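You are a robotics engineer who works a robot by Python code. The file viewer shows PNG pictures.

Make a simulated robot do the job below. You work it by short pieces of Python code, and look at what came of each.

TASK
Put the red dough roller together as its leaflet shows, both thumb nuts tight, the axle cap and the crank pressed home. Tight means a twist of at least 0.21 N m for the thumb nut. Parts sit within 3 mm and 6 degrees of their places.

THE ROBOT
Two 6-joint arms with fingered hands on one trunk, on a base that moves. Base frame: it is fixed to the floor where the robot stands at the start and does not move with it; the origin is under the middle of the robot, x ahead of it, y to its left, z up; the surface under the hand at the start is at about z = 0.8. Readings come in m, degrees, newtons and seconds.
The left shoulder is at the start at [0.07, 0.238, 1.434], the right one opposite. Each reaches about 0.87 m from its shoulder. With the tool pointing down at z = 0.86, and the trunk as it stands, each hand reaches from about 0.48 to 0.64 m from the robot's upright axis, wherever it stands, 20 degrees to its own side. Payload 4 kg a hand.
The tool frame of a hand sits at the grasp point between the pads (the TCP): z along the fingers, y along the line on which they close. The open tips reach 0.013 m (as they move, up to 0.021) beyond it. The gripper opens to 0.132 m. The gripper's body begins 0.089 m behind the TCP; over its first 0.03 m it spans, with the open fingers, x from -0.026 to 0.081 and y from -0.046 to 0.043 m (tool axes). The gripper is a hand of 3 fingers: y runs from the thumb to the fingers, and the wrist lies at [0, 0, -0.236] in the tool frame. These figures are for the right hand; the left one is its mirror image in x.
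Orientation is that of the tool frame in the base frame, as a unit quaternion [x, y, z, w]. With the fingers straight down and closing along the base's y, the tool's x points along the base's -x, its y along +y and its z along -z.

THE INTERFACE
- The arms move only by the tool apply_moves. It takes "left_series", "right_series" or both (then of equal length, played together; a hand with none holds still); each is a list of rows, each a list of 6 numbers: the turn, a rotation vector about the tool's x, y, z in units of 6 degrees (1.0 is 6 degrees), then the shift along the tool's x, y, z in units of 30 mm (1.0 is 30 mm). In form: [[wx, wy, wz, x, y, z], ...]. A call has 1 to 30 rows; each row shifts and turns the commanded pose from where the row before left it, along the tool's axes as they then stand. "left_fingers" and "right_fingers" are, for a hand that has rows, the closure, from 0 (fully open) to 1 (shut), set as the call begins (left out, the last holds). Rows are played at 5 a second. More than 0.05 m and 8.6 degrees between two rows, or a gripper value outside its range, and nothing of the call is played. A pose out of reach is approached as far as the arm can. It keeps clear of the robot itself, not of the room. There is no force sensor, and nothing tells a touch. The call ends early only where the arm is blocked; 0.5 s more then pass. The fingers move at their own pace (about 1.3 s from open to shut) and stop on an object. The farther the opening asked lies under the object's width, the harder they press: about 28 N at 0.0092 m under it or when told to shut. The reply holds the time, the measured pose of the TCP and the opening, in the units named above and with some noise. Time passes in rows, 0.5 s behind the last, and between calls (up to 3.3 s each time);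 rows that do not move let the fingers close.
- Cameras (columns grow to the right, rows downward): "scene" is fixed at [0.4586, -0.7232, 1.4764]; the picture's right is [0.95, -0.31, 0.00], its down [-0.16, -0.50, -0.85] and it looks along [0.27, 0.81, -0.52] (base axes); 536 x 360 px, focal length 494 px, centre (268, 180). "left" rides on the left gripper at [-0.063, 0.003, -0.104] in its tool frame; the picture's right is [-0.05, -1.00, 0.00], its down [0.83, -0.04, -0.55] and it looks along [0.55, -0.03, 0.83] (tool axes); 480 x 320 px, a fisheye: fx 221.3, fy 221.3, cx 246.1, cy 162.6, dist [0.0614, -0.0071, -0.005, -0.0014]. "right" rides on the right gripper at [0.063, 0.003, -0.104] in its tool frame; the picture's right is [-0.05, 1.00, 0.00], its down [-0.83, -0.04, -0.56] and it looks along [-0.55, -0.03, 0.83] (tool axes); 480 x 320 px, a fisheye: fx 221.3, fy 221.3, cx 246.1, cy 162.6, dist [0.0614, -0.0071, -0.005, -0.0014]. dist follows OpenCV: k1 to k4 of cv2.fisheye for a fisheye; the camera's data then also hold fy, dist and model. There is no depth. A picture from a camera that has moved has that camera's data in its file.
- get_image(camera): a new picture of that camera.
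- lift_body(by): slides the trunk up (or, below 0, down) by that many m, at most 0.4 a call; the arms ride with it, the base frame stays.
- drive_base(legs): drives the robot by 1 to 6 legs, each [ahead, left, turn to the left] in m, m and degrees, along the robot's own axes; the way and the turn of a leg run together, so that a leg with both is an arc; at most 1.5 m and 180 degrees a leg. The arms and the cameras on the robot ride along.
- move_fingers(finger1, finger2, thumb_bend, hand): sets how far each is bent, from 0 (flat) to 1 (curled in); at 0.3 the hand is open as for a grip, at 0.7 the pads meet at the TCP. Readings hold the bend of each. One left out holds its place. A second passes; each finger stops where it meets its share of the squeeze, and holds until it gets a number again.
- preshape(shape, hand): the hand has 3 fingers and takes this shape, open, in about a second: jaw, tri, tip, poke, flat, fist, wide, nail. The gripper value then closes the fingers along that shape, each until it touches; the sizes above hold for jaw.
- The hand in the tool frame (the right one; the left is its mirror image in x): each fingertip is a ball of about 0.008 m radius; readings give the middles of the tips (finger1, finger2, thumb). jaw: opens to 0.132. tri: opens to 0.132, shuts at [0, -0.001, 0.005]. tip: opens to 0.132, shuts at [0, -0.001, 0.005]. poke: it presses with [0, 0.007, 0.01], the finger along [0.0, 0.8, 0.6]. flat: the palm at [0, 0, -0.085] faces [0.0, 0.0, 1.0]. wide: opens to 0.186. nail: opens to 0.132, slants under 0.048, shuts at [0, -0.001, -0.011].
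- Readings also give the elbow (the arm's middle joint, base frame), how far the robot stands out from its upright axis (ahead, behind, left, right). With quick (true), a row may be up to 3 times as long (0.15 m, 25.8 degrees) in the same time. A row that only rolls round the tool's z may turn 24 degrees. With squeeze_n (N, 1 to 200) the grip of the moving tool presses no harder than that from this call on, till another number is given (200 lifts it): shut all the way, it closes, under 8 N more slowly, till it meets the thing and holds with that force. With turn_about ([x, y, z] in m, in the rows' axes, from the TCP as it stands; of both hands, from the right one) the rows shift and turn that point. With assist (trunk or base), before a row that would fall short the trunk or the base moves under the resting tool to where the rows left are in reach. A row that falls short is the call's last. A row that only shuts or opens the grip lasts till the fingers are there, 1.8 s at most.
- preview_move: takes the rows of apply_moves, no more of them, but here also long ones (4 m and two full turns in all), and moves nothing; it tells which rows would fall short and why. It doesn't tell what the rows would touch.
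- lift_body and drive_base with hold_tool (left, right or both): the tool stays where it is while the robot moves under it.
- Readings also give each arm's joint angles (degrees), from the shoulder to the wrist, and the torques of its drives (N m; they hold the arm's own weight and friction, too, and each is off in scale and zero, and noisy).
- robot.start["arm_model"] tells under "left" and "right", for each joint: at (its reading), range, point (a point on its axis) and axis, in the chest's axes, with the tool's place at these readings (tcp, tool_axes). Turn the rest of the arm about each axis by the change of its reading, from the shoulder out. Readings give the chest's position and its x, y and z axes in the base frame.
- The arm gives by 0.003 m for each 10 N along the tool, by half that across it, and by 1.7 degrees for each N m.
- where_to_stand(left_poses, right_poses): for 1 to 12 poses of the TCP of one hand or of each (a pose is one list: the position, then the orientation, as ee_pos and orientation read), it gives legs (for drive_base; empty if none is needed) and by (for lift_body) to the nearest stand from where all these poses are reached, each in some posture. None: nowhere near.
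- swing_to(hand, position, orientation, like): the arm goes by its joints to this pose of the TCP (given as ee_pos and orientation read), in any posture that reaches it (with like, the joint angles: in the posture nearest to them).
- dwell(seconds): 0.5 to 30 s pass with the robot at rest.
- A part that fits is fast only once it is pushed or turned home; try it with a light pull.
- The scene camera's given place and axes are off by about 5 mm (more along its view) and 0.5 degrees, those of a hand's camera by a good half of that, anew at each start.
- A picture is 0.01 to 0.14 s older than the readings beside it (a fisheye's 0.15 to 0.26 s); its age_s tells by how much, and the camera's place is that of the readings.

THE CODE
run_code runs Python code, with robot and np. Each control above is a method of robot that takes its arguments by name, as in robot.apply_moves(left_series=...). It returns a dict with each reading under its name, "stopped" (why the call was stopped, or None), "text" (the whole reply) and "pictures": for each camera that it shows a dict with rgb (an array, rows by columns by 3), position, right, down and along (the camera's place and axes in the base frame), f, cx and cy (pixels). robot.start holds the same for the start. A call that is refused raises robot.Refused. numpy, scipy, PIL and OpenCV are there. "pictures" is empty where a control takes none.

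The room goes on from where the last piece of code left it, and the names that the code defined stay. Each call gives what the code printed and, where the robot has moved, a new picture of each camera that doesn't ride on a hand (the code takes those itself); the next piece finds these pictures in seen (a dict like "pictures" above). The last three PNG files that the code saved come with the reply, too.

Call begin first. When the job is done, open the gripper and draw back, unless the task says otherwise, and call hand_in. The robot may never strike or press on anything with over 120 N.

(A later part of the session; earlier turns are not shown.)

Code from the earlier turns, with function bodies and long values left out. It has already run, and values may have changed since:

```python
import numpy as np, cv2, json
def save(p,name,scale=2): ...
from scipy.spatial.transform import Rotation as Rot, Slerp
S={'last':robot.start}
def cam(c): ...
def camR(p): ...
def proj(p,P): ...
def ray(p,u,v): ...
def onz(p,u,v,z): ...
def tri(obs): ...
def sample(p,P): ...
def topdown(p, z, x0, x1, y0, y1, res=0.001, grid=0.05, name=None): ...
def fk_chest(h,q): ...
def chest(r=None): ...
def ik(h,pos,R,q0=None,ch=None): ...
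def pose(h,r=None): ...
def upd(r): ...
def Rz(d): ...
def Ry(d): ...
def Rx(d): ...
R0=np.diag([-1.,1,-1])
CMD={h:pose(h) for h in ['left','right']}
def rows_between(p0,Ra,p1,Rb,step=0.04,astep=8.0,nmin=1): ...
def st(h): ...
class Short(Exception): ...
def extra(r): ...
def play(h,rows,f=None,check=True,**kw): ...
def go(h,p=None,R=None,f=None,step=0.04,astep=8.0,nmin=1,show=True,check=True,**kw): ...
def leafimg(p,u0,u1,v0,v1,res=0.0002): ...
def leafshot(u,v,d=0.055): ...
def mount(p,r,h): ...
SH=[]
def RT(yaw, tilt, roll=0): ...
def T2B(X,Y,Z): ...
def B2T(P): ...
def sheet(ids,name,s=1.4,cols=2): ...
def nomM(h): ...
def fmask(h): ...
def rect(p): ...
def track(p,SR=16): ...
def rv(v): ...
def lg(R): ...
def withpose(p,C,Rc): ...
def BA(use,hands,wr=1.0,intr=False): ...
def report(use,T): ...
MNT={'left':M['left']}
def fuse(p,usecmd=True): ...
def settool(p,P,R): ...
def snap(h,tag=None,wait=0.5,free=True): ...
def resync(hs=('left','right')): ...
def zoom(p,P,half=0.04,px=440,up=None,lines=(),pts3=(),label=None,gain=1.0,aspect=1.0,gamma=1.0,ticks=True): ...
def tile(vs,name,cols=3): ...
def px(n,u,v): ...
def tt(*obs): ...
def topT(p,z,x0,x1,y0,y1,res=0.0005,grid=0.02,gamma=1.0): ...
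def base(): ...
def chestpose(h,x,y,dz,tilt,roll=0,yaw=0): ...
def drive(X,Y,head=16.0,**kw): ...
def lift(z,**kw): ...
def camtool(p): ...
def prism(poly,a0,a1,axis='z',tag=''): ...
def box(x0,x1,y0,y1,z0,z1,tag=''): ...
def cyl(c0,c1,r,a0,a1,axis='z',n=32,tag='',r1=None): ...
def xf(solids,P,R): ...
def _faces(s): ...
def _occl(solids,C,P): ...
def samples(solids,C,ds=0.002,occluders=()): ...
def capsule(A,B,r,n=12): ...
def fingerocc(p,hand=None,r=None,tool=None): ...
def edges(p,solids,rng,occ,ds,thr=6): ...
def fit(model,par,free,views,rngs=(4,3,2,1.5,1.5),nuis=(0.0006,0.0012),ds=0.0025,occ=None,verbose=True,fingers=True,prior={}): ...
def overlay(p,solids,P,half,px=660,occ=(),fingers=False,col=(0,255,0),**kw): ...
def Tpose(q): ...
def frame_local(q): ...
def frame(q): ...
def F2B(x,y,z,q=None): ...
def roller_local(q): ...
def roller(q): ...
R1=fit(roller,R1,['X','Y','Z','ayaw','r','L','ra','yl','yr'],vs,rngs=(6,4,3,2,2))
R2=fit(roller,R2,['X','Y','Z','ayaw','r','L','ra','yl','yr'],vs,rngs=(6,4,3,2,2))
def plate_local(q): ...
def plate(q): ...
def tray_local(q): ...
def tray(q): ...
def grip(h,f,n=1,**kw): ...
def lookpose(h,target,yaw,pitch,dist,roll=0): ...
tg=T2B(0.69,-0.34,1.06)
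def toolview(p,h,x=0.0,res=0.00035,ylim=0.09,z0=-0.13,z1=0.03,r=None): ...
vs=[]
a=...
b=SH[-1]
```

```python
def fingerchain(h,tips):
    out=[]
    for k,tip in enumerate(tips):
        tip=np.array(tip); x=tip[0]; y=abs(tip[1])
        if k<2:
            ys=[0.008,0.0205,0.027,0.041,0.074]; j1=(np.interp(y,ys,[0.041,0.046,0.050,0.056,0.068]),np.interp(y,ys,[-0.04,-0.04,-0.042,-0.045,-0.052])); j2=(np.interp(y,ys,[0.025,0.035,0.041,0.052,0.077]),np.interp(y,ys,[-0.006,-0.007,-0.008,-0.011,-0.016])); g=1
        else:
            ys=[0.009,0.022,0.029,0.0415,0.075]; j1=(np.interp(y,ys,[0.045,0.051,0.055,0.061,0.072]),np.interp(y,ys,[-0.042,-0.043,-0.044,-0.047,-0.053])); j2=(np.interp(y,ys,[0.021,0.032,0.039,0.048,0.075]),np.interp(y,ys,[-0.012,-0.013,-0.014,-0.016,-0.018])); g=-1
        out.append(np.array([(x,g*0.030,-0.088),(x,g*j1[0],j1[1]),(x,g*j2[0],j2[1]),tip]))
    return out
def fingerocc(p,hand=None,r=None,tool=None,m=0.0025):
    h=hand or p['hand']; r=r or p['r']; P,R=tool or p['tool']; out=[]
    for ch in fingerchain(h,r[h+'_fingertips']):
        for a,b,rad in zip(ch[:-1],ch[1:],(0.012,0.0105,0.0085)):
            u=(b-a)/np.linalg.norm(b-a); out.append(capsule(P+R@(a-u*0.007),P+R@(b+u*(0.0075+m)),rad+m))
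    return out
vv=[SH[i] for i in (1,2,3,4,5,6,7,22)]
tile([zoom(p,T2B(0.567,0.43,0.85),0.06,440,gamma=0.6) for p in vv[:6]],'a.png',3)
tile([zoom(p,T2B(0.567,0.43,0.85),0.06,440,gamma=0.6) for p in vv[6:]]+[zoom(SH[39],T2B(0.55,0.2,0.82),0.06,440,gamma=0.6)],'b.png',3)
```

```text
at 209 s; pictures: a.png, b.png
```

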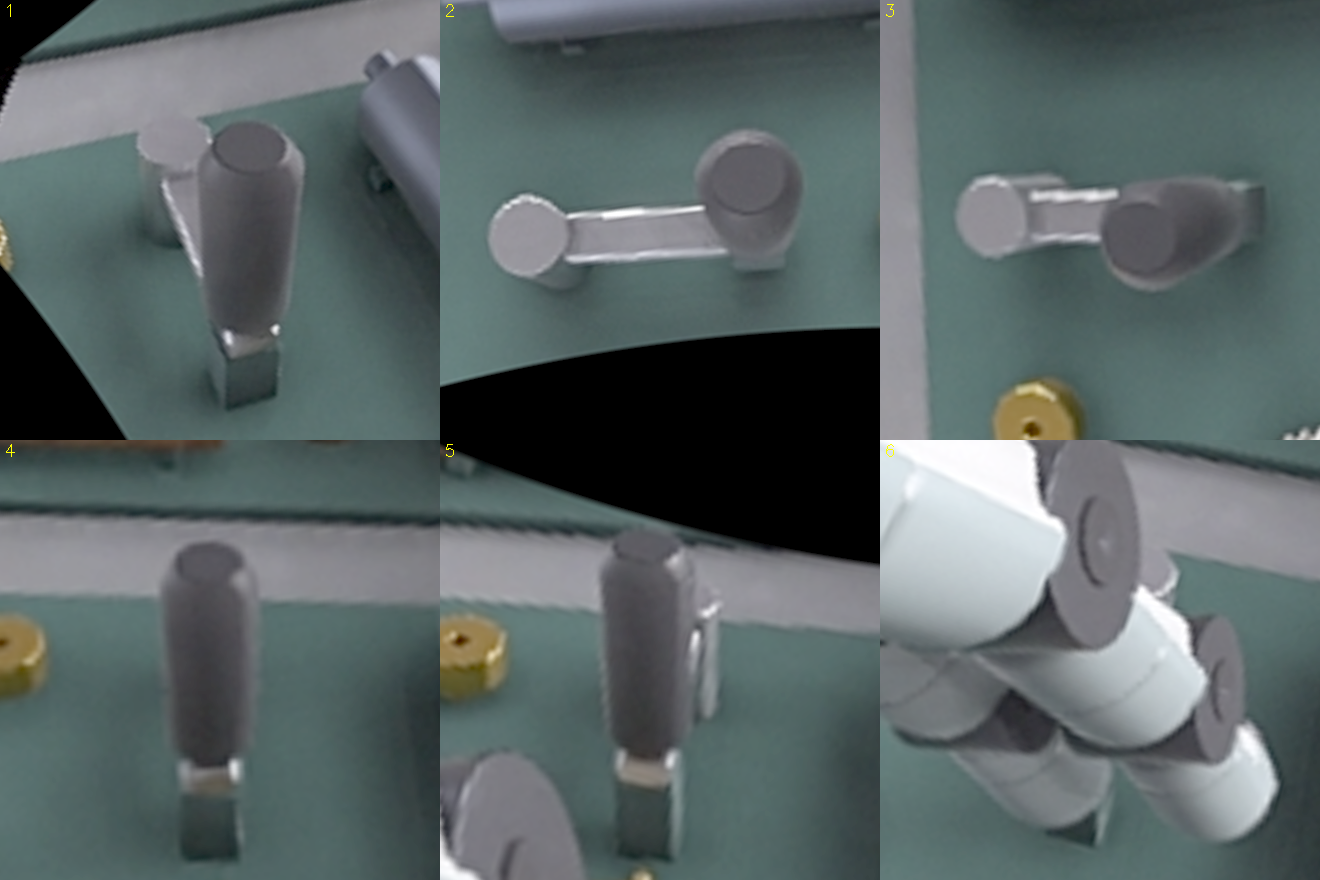

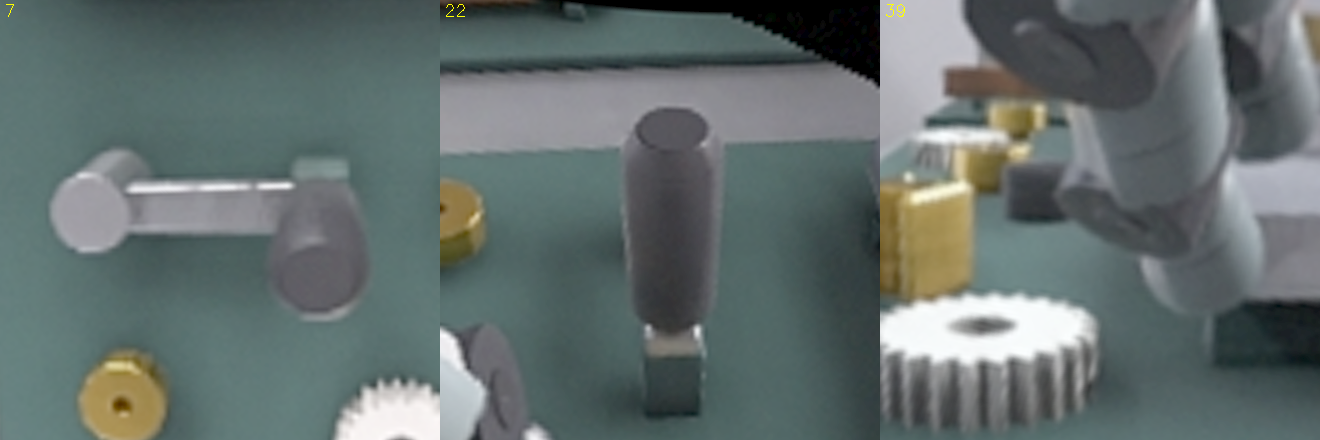

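```python
ht=tt(('a',249,148),('a',748,178),('a',1139,236),('a',209,563),('a',647,547),('b',319,276),('b',672,129))
hb=tt(('a',175,145),('a',529,236),('a',992,216),('b',90,212))
def nut_local(q): return [cyl(0,0,q['r'],-q['h'],0,n=32),cyl(0,0,q['hr'],-0.002,1e-5,n=16,tag='hole')]
def nut(q): return xf(nut_local(q),*Tpose(q))
def capm(q): return xf([cyl(0,0,q['r'],-q['h'],0,n=32)],*Tpose(q))
def block_local(q):
    a,b,c,d=q['fw'],q['yo'],q['yi'],q['ww']
    return [prism([(-a,-b),(a,-b),(a,-c),(d,-c),(d,c),(a,c),(a,b),(-a,b),(-a,c),(-d,c),(-d,-c),(-a,-c)],-q['h'],0)]
def block(q): return xf(block_local(q),*Tpose(q))
N1=dict(X=0.4955,Y=0.4645,Z=0.821,ayaw=0,r=0.014,h=0.015,hr=0.003); N2=dict(N1,X=0.5055,Y=0.3035)
G1=dict(X=0.5355,Y=0.0985,Z=0.817,ayaw=0,r=0.0215,h=0.012,hr=0.0062); G2=dict(G1,X=0.485,Y=0.376)
CP=dict(X=0.531,Y=0.259,Z=0.823,ayaw=0,r=0.012,h=0.018)
B1=dict(X=0.569,Y=0.351,Z=0.829,ayaw=np.radians(105),fw=0.011,yo=0.0105,yi=0.0067,ww=0.006,h=0.024); B2=dict(B1,X=0.505,Y=0.163,ayaw=np.radians(63))
N1=fit(nut,N1,['X','Y','Z','r','h','hr'],[SH[i] for i in (3,4,5,7,22)],ds=0.002)
N2=fit(nut,N2,['X','Y','Z','r','h','hr'],[SH[i] for i in (3,4,6,7,22)],ds=0.002)
G1=fit(nut,G1,['X','Y','Z','r','h','hr'],[SH[i] for i in (5,22,23,1)],ds=0.002)
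G2=fit(nut,G2,['X','Y','Z','r','h','hr'],[SH[i] for i in (3,4,6,7)],ds=0.002)
CP=fit(capm,CP,['X','Y','Z','r','h'],[SH[i] for i in (4,6,7,22)],ds=0.002)
B1=fit(block,B1,['X','Y','Z','ayaw','fw','yo','yi','ww','h'],[SH[i] for i in (0,1,2,3,4,6,7,22)],ds=0.002,rngs=(3,2,1.5,1.2,1.2))
B2=fit(block,B2,['X','Y','Z','ayaw','fw','yo','yi','ww','h'],[SH[i] for i in (4,5,6,22,23)],ds=0.002,rngs=(3,2,1.5,1.2,1.2))
def PT(q): return T2B(q['X'],q['Y'],q['Z'])
tile([overlay(SH[i],m(q),PT(q)-[0,0,0.008],0.028,330,gamma=0.7) for m,q,i in ((nut,N1,3),(nut,N2,22),(nut,G1,22),(nut,G2,7),(capm,CP,22),(capm,CP,4),(block,B1,1),(block,B1,3),(block,B1,22),(block,B2,22),(block,B2,23),(block,B2,39))],'a.png',4)
```

```text
T [0.5674 0.4035 0.9006] [array([9.7, 2.8]), array([ 3.8, -7. ]), array([-8.2,  3.4]), array([4.6, 0.3]), array([-4.5,  1.8]), array([-4.4,  5. ]), array([-6.7,  2.6])]
T [0.5655 0.469  0.8416] [array([3.2, 3.4]), array([ 1.8, -2.2]), array([-3.9,  3.2]), array([-1.7,  1.6])]
Traceback (most recent call last):
  File "code44", line 15, in <module>
    N1=fit(nut,N1,['X','Y','Z','r','h','hr'],[SH[i] for i in (3,4,5,7,22)],ds=0.002)
  File "code35", line 94, in fit
    E=[edges(vw(k,z[k]),sol,rng,(fingerocc(views[k]) if fingers and 'hand' in views[k] else [])+list(occ or []),ds) for k in range(nv)]
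       ~~~~~^^^^^^^^^^^^^^^^^^^^^^^^^^^^^^^^^^^^^^^^^^^^^^^^^^^^^^^^^^^^^^^^^^^^^^^^^^^^^^^^^^^^^^^^^^^^^^^^^^^^^^^
  File "code35", line 81, in edges
    prof=prof+cv2.remap(p['f32'],Q[...,0],Q[...,1],cv2.INTER_CUBIC)/3
              ~~~~~~~~~^^^^^^^^^^^^^^^^^^^^^^^^^^^^^^^^^^^^^^^^^^^^
cv2.error: OpenCV(4.12.0) /io/opencv/modules/imgproc/src/imgwarp.cpp:1703: error: (-215:Assertion failed) !_map1.empty() in function 'remap'
at 209 s; pictures: none, as the robot has not moved
```

```python
_edges=edges
def edges(p,solids,rng,occ,ds,thr=6):
    try: return _edges(p,solids,rng,occ,ds,thr)
    except cv2.error: return (np.zeros(0,int),)*6
N1=fit(nut,N1,['X','Y','Z','r','h','hr'],[SH[i] for i in (3,4,5,7,22)],ds=0.002)
N2=fit(nut,N2,['X','Y','Z','r','h','hr'],[SH[i] for i in (3,4,6,7,22)],ds=0.002)
G1=fit(nut,G1,['X','Y','Z','r','h','hr'],[SH[i] for i in (5,22,23,1)],ds=0.002)
G2=fit(nut,G2,['X','Y','Z','r','h','hr'],[SH[i] for i in (3,4,6,7)],ds=0.002)
CP=fit(capm,CP,['X','Y','Z','r','h'],[SH[i] for i in (4,6,7,22)],ds=0.002)
B1=fit(block,B1,['X','Y','Z','ayaw','fw','yo','yi','ww','h'],[SH[i] for i in (0,1,2,3,4,6,7,22)],ds=0.002,rngs=(3,2,1.5,1.2,1.2))
B2=fit(block,B2,['X','Y','Z','ayaw','fw','yo','yi','ww','h'],[SH[i] for i in (4,5,6,22,23)],ds=0.002,rngs=(3,2,1.5,1.2,1.2))
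def PT(q): return T2B(q['X'],q['Y'],q['Z'])
tile([overlay(SH[i],m(q),PT(q)-[0,0,0.008],0.028,330,gamma=0.7) for m,q,i in ((nut,N1,3),(nut,N2,22),(nut,G1,22),(nut,G2,7),(capm,CP,22),(capm,CP,4),(block,B1,1),(block,B1,3),(block,B1,22),(block,B2,22),(block,B2,23),(block,B2,39))],'a.png',4)
```

```text
X=496.45(0.61) Y=464.73(0.83) Z=823.15(1.28) r=14.24(0.15) h=10.87(0.73) hr=2.56(0.20)
n [61, 72, 0, 71, 13] med|r| [0.17, 0.16, None, 0.22, 0.64] nuis mm [[-0.2, 0.5, 0.3], [0.7, 0.1, -0.4], [0.0, 0.0, 0.0], [-0.2, -0.5, 0.0], [-0.3, -0.2, -0.0]]
X=506.88(0.47) Y=304.21(0.35) Z=825.20(1.01) r=14.02(0.11) h=0.05(0.57) hr=2.82(0.13)
n [45, 65, 64, 65, 64] med|r| [0.22, 0.2, 0.18, 0.17, 0.2] nuis mm [[-0.2, 1.1, -0.1], [1.0, 0.7, -0.2], [0.0, -1.2, -0.1], [-0.2, -0.5, 0.3], [-0.6, -0.2, 0.1]]
X=534.70(0.41) Y=97.74(0.49) Z=818.32(1.12) r=20.81(0.13) h=7.05(0.77) hr=6.20(0.15)
n [109, 94, 96, 38] med|r| [0.34, 0.33, 0.29, 0.53] nuis mm [[0.2, -0.1, -0.1], [-0.8, 0.5, -0.3], [-0.7, -0.6, 0.1], [1.3, 0.2, 0.3]]
X=482.45(0.66) Y=374.54(0.50) Z=819.75(1.20) r=20.39(0.15) h=9.86(0.69) hr=6.09(0.17)
n [68, 70, 71, 68] med|r| [0.43, 0.28, 0.29, 0.23] nuis mm [[-0.6, 1.1, 0.1], [0.9, 0.5, -0.1], [-0.1, -1.1, -0.2], [-0.1, -0.5, 0.2]]
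X=529.22(0.49) Y=257.35(0.38) Z=822.02(1.29) r=12.70(0.14) h=14.82(0.95)
n [60, 55, 59, 54] med|r| [0.31, 0.24, 0.15, 0.3] nuis mm [[1.1, 0.5, -0.2], [-0.1, -0.7, 0.1], [-0.4, 0.2, 0.0], [-0.6, 0.0, 0.1]]
X=568.47(0.25) Y=351.81(0.32) Z=831.88(0.65) ayaw=106.02(0.31) fw=9.93(0.11) yo=9.32(0.07) yi=7.32(0.09) ww=5.86(0.11) h=27.42(0.65)
n [120, 118, 141, 155, 134, 127, 141, 124] med|r| [0.53, 0.37, 0.34, 0.25, 0.3, 0.43, 0.34, 0.3] nuis mm [[0.0, 0.2, 0.3], [0.4, 0.1, 0.1], [0.7, -0.4, 0.2], [-1.1, 1.4, 0.1], [1.1, -0.2, -0.5], [-0.6, -0.3, 0.1], [-0.2, -0.1, 0.0], [-0.4, -0.7, -0.4]]
X=507.38(0.52) Y=162.59(0.32) Z=834.38(1.15) ayaw=61.81(0.36) fw=11.18(0.11) yo=9.41(0.11) yi=7.52(0.13) ww=5.97(0.12) h=26.41(0.69)
n [146, 154, 139, 134, 155] med|r| [0.35, 0.28, 0.33, 0.53, 0.2] nuis mm [[1.0, 0.8, -0.3], [-0.1, 0.1, 0.0], [-0.1, -0.3, 0.2], [0.3, 0.1, -0.2], [-1.1, -0.8, 0.2]]
at 209 s; pictures: a.png
```

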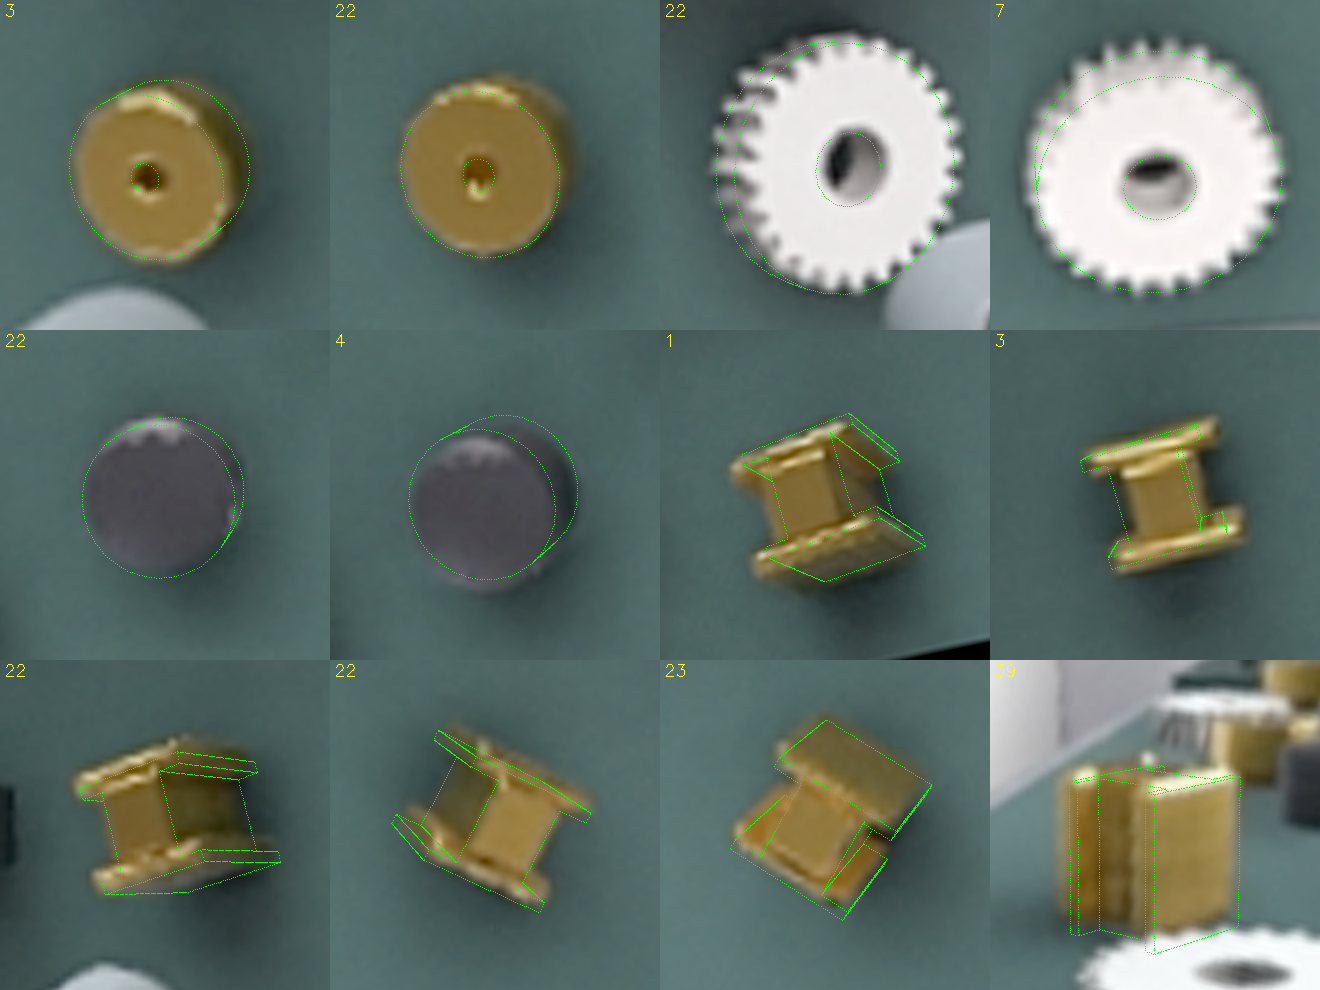

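```python
def park(h,roll=0):
    s=1 if h=='left' else -1
    go(h,*chestpose(h,0.56,0.28*s,-0.22,42,roll))
go('left',T2B(0.70,-0.05,1.12),RT(-30,70,0))
park('left',0)
go('right',T2B(0.72,-0.39,1.06),RT(15,33,90)); park('right',90)
drive(0.09,0.66,16)
grip('right',0.0)
v=[]
for P,R in [(T2B(0.66,0.41,0.96),RT(16,10,0)),(T2B(0.67,0.41,0.96),RT(16,8,60)),(T2B(0.68,0.40,0.96),RT(16,20,150))]:
    print(ik('right',P,R)); go('right',P,R); v.append(snap('right'))
R1n=fit(roller,R1,['X','Y','Z','ayaw'],v,rngs=(6,4,3,2,2))
tile([overlay(p,roller(R1n),T2B(0.67,0.40,0.826),0.07,330,aspect=2,gamma=0.7,up=T2B(1,0,0)) for p in v],'a.png',2)
```

```text
left t=211.4 pos [0.6892 0.1326 1.1193] err mm [ 0.1 -0.3 -0.7] rot err [0.17 0.11 0.09] w 0.1319 q [2.7, -2.0, 0.0, 128.2, 43.2, -75.4, 54.5]
left t=213.7 pos [0.6604 0.3389 1.1186] err mm [-0.1 -1.2  2.2] rot err [-0.09 -0.05 -0.12] w 0.1319 q [18.6, 16.4, 0.0, 127.7, 15.5, -102.7, 100.0]
right t=214.6 pos [ 0.7952 -0.1905  1.0597] err mm [-1.2 -0.1 -0.3] rot err [ 0.07  0.3  -0.22] w 0.1317 q [15.3, 9.0, 0.0, 124.7, 8.3, -106.8, 6.4]
right t=215.5 pos [ 0.815  -0.1966  1.1166] err mm [-0.8  1.3 -0.5] rot err [ 0.13 -0.   -0.11] w 0.1317 q [18.1, 16.1, 0.0, 128.5, 14.9, -103.2, 10.4]
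[]
base T [0.0898 0.6656 0.    ] 15.6 stands [0.626, 0.27, 0.387, 0.389] t 219.9
(array([  25.741 ,    4.604 ,    0.    ,   93.9495,    4.6616, -109.714 ,  -89.84  ]), np.float64(2.413792383647999e-13))
right t=223.2 pos [0.5331 0.5698 0.9604] err mm [1.7 2.9 0.4] rot err [0.06 0.15 0.28] w 0.1317 q [25.6, 4.8, 0.0, 94.6, 5.0, -110.2, -90.0]
(array([  28.7931,    4.3115,    0.    ,   89.4596,    4.2571, -110.2628,  -30.2152]), np.float64(6.828054420538611e-13))
right t=225.7 pos [0.5407 0.5703 0.9592] err mm [-0.4  0.9 -0.8] rot err [ 0.13 -0.3  -0.03] w 0.1317 q [28.0, 4.6, 0.0, 90.9, 4.6, -110.4, -30.1]
(array([ 21.6166,   6.8827,   0.    ,  98.0827,   6.9697, -99.6499,  60.8141]), np.float64(1.6150497886458203e-13))
right t=229.0 pos [0.553  0.562  0.9593] err mm [-0.3 -0.4 -0.7] rot err [-0.08 -0.25 -0.24] w 0.1317 q [21.0, 7.5, 0.0, 99.2, 7.5, -99.9, 61.2]
X=653.98(0.39) Y=415.26(0.40) Z=828.31(0.47) ayaw=1.41(0.07)
n [218, 203, 225] med|r| [0.38, 0.41, 0.42] nuis mm [[0.4, 0.1, 0.0], [0.1, -0.3, -0.1], [-0.6, 0.2, 0.1]]
at 229 s; pictures: scene, a.png
```

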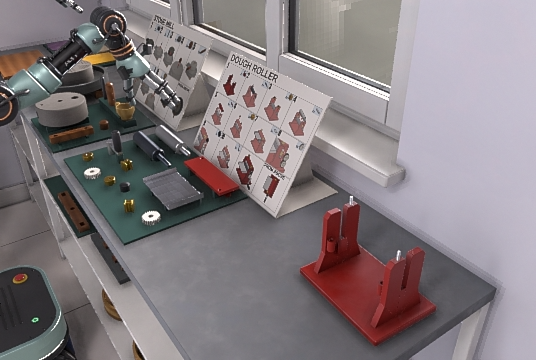

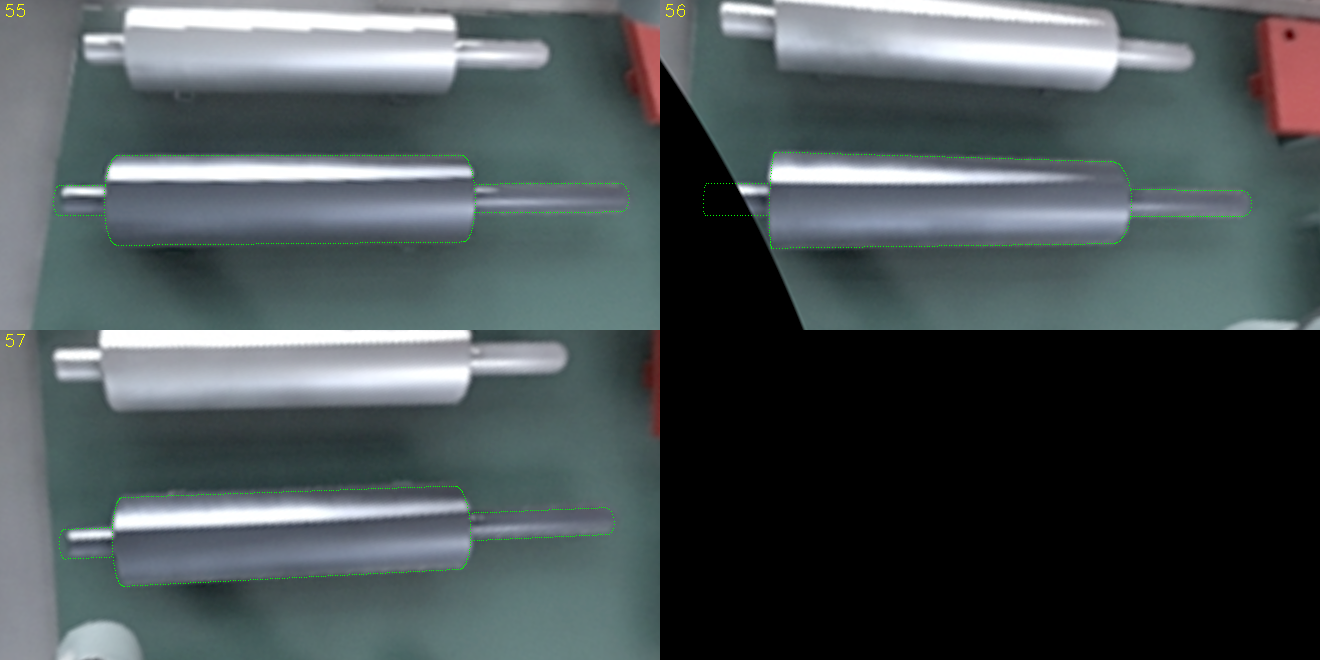

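```python
R1.update(yl=0.090); R1n.update(yl=0.090); R2.update(yl=0.090)
def W2F(w): return float(np.clip(1-w/0.132,0,1))
Pq,Rq=Tpose(R1n); GP=Pq+Rq@np.array([0,-0.005,0]); GP[2]=0.829
GR=Rq@R0@Rz(90)
go('right',GP+[0,0,0.125],RT(16,8,90),f=W2F(0.047))
go('right',GP+[0,0,0.09],GR); a=snap('right'); print(S['last']['right_fingertips'])
go('right',GP+[0,0,0.045],GR,step=0.02); b=snap('right')
R1m=fit(roller,R1n,['X','Y','Z','ayaw'],v+[a,b],rngs=(3,2,2))
tile([overlay(p,roller(R1m),GP,0.05,660,gamma=0.7) for p in (a,b)],'a.png',2); save(b,'b.png')
```

```text
right t=232.2 pos [0.5258 0.5654 0.9541] err mm [ 0.2 -0.2  0.1] rot err [-0.12 -0.21  0.13] w 0.0458 q [25.1, 4.9, 0.0, 94.2, 5.0, -111.1, 0.1]
right t=233.1 pos [0.5247 0.5641 0.9178] err mm [-0.9 -1.5 -1.2] rot err [-0.09  0.07  0.01] w 0.0458 q [28.7, 4.1, 0.0, 82.3, 3.8, -111.0, -1.2]
[[0.0117, 0.0303, 0.0051], [-0.0117, 0.0307, 0.0055], [0.0002, -0.0334, 0.0039]]
right t=234.6 pos [0.525  0.5644 0.8736] err mm [-0.6 -1.2 -0.4] rot err [-0.09  0.07  0.01] w 0.0458 q [27.1, 3.8, 0.0, 76.5, 3.5, -103.6, -1.5]
X=654.48(0.30) Y=415.29(0.30) Z=828.58(0.36) ayaw=1.36(0.05)
n [219, 203, 229, 197, 196] med|r| [0.42, 0.42, 0.42, 0.43, 0.45] nuis mm [[0.7, 0.2, 0.4], [0.5, -0.2, -0.0], [-0.3, 0.4, 0.2], [-0.7, -0.8, -0.1], [-0.2, 0.4, -0.4]]
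at 235 s; pictures: scene, a.png, b.png
```

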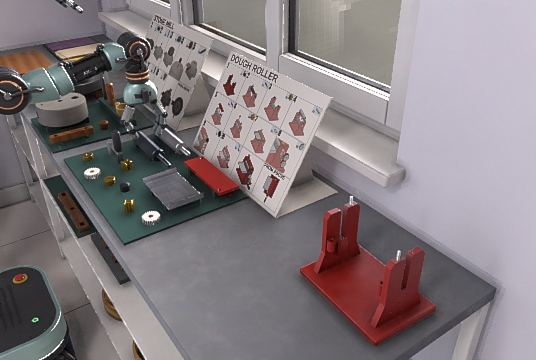

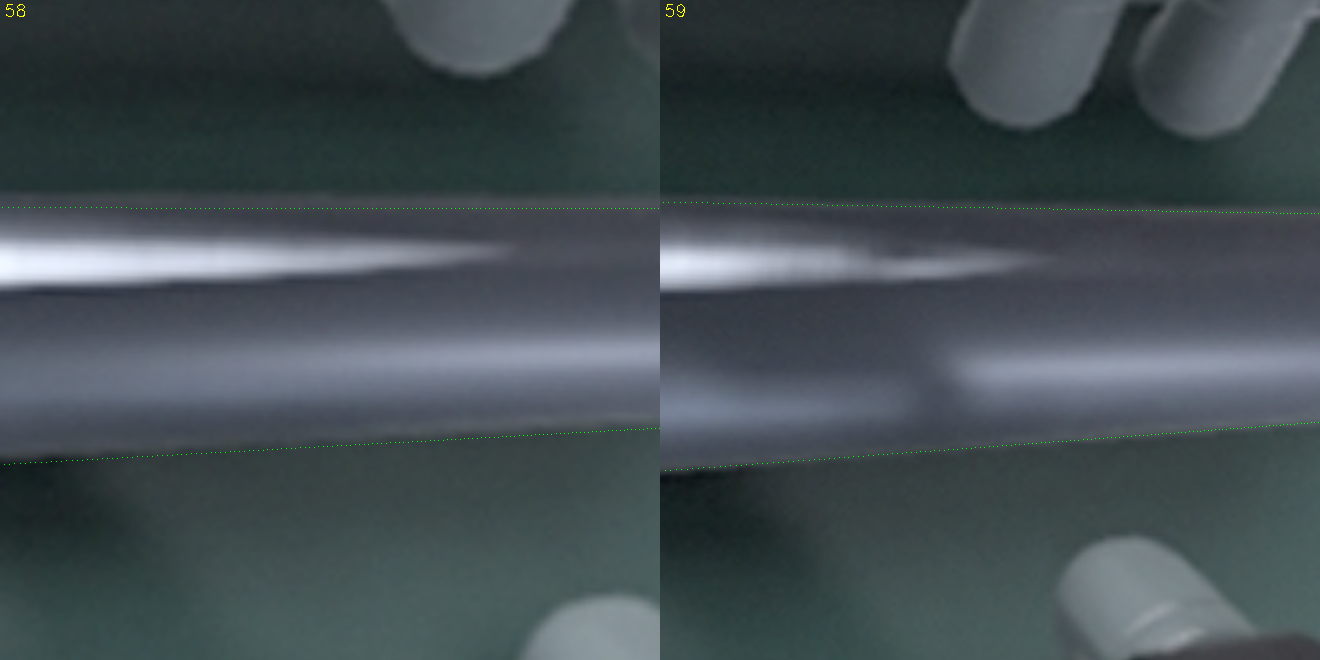

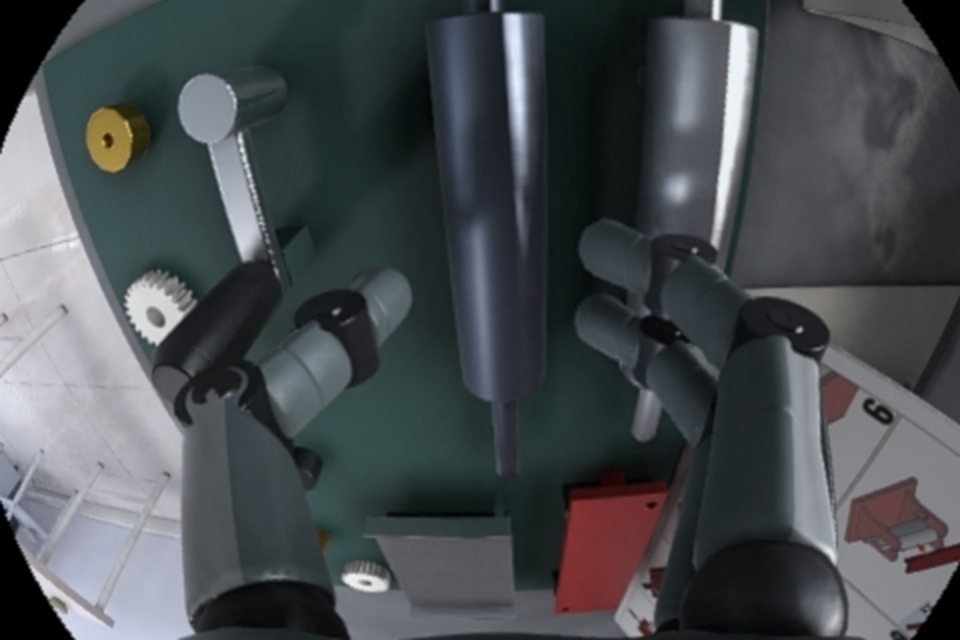

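```python
Pq,Rq=Tpose(R1m); GP=Pq+Rq@np.array([0,-0.005,0]); GP[2]=0.830
go('right',GP,Rq@R0@Rz(90),step=0.012); a=snap('right')
r=grip('right',1.0,3,squeeze_n=28); print(r['right_gripper_width'],r['right_fingertips'],r['right_joint torques']); b=snap('right',free=False)
go('right',GP+[0,0,0.03],step=0.008); c=snap('right'); r=S['last']; print(r['right_gripper_width'],r['right_fingertips'],r['right_joint torques'])
sheet([a['id'],b['id'],c['id']],'a.png')
```

```text
right t=236.4 pos [0.5276 0.5649 0.8302] err mm [ 1.5 -0.8  0.2] rot err [-0.09  0.07  0.06] w 0.0458 q [26.7, 3.5, 0.0, 69.4, 3.1, -96.1, -1.8]
0.031 [[0.0124, 0.0234, 0.0045], [-0.012, 0.0239, 0.0046], [-0.0003, -0.0226, 0.004]] [14.49, 0.09, -0.22, 7.07, -0.06, 0.46, 0.21]
right t=241.3 pos [0.5277 0.5651 0.8608] err mm [ 1.6 -0.6  0.8] rot err [-0.08  0.06  0.06] w 0.031 q [27.0, 3.8, 0.0, 74.4, 3.4, -101.3, -1.6]
0.031 [[0.0117, 0.0243, 0.0051], [-0.012, 0.0239, 0.0046], [-0.0003, -0.0226, 0.004]] [14.4, 0.85, -0.02, 7.4, -0.14, 0.0, 0.2]
at 242 s; pictures: scene, a.png
```

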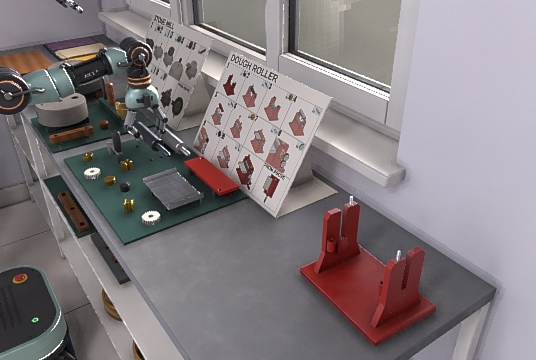

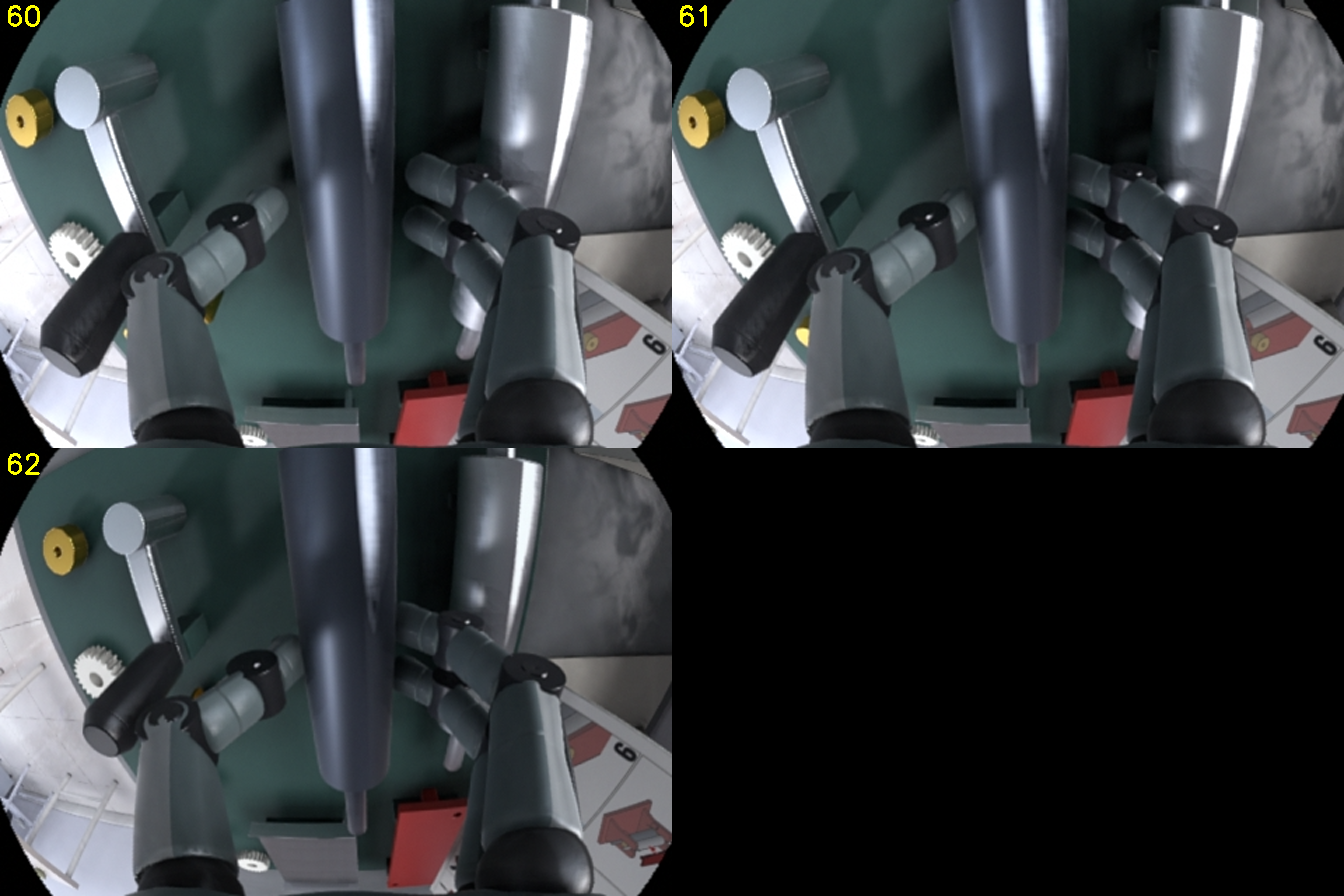

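```python
go('right',GP+[0,0,0.105],step=0.02)
go('right',T2B(0.69,0.41,0.965),RT(16,0,90),step=0.02)
lift(1.385)
drive(0.175,-0.095,16)
a=snap('right'); save(a,'a.png'); st('right')
```

```text
right t=243.0 pos [0.5268 0.5645 0.9346] err mm [ 0.7 -1.2 -0.4] rot err [-0.14 -0.04  0.06] w 0.0012 q [29.9, 4.2, 0.0, 83.5, 4.0, -113.2, -1.1]
right t=244.1 pos [0.5606 0.5746 0.965 ] err mm [ 0.2 -0.   0. ] rot err [-0.37 -0.3  -0.06] w 0.0 q [37.9, 3.8, 0.0, 75.9, 2.9, -113.5, -1.2]
[] [-0.08, 0.6689, 1.3843]
[]
base T [ 0.1744 -0.0865  0.    ] 15.6 stands [0.643, 0.27, 0.389, 0.308] t 249.9
right t=250.4 pos [ 0.8365 -0.1344  1.0135] err mm [-0.2 -0.1 -0. ] rot err [ 0.    0.01 -0.04] w 0.0 q [37.9, 3.7, 0.0, 76.1, 2.9, -113.6, -1.1]
at 250 s; pictures: scene, a.png
```

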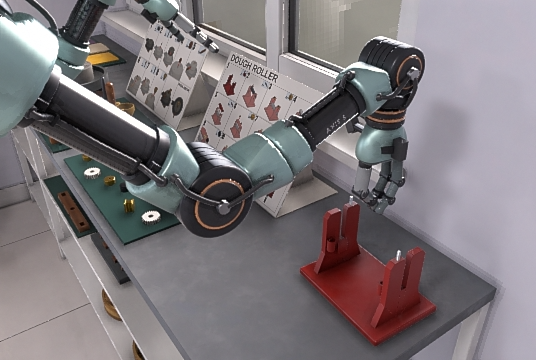

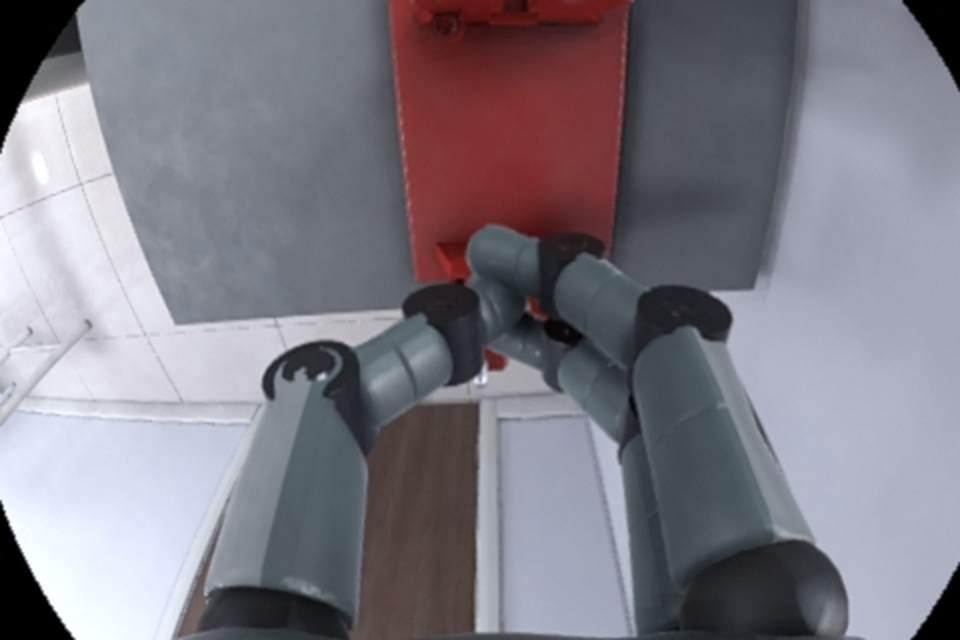

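```python
s=cam('scene'); 
s0=robot.start['pictures']['scene']
tile([zoom(p,T2B(0.63,0.36,0.83),0.17,660,label=l) for p,l in((s0,'start'),(s,'now'))],'a.png',2)
tile([zoom(SH[i],SH[i]['tool'][0],0.04,440,gamma=0.5) for i in (60,61,62)],'b.png',3)
for i in (60,61,62):
    q=fit(roller,dict(R1m,Z=R1m['Z']+(0.03 if i==62 else 0),ax=0,ay=0),['X','Y','Z','ayaw','ax'],[SH[i]],rngs=(4,3,2,2),nuis=(1e-5,1e-5)); print(B2T(SH[i]['tool'][0]))
```

```text
X=655.22(0.05) Y=417.98(0.84) Z=830.70(0.28) ayaw=1.36(0.05) ax=-0.06(0.26)
n [168] med|r| [0.18] nuis mm [[-0.0, -0.0, -0.0]]
[0.6549 0.4097 0.83  ]
X=656.23(0.05) Y=417.85(0.91) Z=831.96(0.30) ayaw=1.48(0.05) ax=-0.00(0.26)
n [154] med|r| [0.16] nuis mm [[-0.0, -0.0, -0.0]]
[0.6554 0.4094 0.8305]
X=656.35(0.06) Y=418.70(0.85) Z=861.77(0.32) ayaw=1.44(0.05) ax=-0.38(0.27)
n [163] med|r| [0.19] nuis mm [[-0.0, -0.0, -0.0]]
[0.6554 0.4096 0.8601]
at 252 s; pictures: a.png, b.png
```

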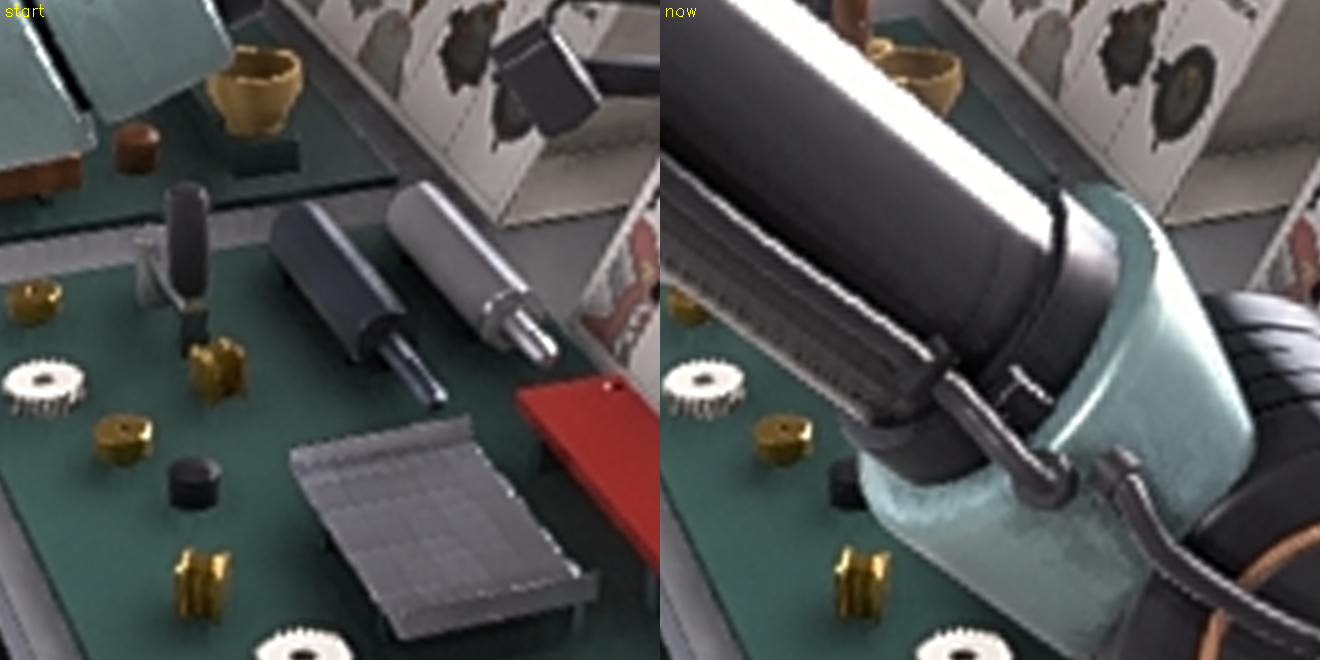

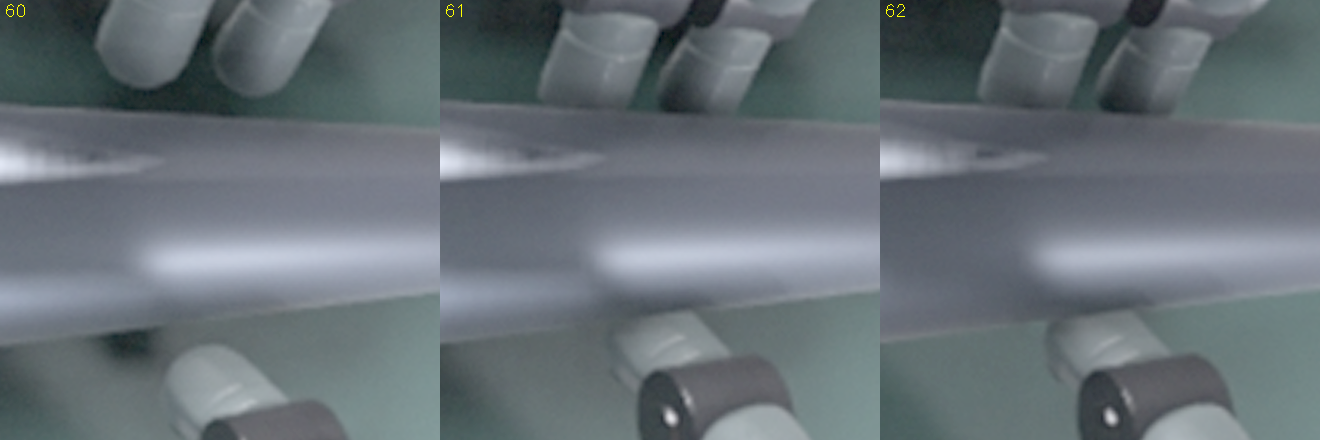

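```python
go('right',CMD['right'][0]+[0,0,0.03],RT(16,20,90),f=0.0)
go('right',*chestpose('right',0.50,-0.45,-0.22,45,90))
go('left',*lookpose('left',T2B(0.65,0.25,0.82),20,70,0.33,0)); a=snap('left'); save(a,'a.png',2.5)
s=cam('scene'); save(s,'b.png',2.5)
```

```text
right t=255.5 pos [ 0.8354 -0.1351  1.0422] err mm [-1.3 -0.8 -1.3] rot err [-0.09 -0.16  0.07] w 0.131 q [25.5, 5.7, 0.0, 99.6, 5.9, -104.9, 0.6]
Traceback (most recent call last):
  File "code51", line 3, in <module>
    go('right',*chestpose('right',0.50,-0.45,-0.22,45,90))
    ~~^^^^^^^^^^^^^^^^^^^^^^^^^^^^^^^^^^^^^^^^^^^^^^^^^^^^
  File "code6", line 25, in go
    r=play(h,rows[i:i+30],f,check,**kw)
  File "code6", line 10, in play
    raise Short('PREVIEW: '+pv['text'])
Short: PREVIEW: right hand would fall short: row 6, 7 (row 6: the arm can't take that pose from this posture; short by 0.024 m and 2.0 degrees; the last pose is in reach with the trunk moved by -0.3 m; with assist the robot looks for a place from which the rows are in reach)
right fingertips at the last pose, as now bent (base frame): [[0.843, -0.311, 1.212], [0.851, -0.334, 1.212], [0.745, -0.351, 1.108]]
at 255 s; pictures: scene
```

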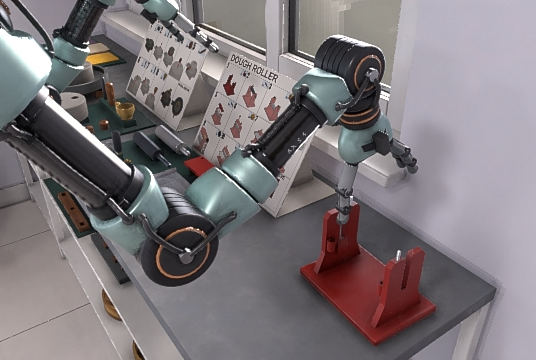

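```python
park('right',90)
drive(0.09,0.66,16); lift(1.335)
v=[]
for P,R in [(T2B(0.66,0.41,0.96),RT(16,10,0)),(T2B(0.67,0.41,0.96),RT(16,8,60)),(T2B(0.68,0.40,0.96),RT(16,20,150))]:
    go('right',P,R,show=False); v.append(snap('right'))
sheet([p['id'] for p in v],'a.png')
s=cam('scene')
tile([zoom(p,T2B(0.63,0.36,0.83),0.17,660,label=l) for p,l in((s0,'start'),(s,'now'))],'b.png',2)
```

```text
right t=256.8 pos [ 0.8052 -0.1576  1.1639] err mm [-0.3 -0.  -0.6] rot err [ 0.06 -0.06 -0.09] w 0.131 q [18.1, 16.6, 0.0, 128.1, 15.5, -102.7, 10.4]
[]
base T [0.09  0.645 0.   ] 15.6 stands [0.627, 0.27, 0.39, 0.391] t 261.3
[] [-0.0752, 0.6468, 1.3343]
at 272 s; pictures: scene, a.png, b.png
```

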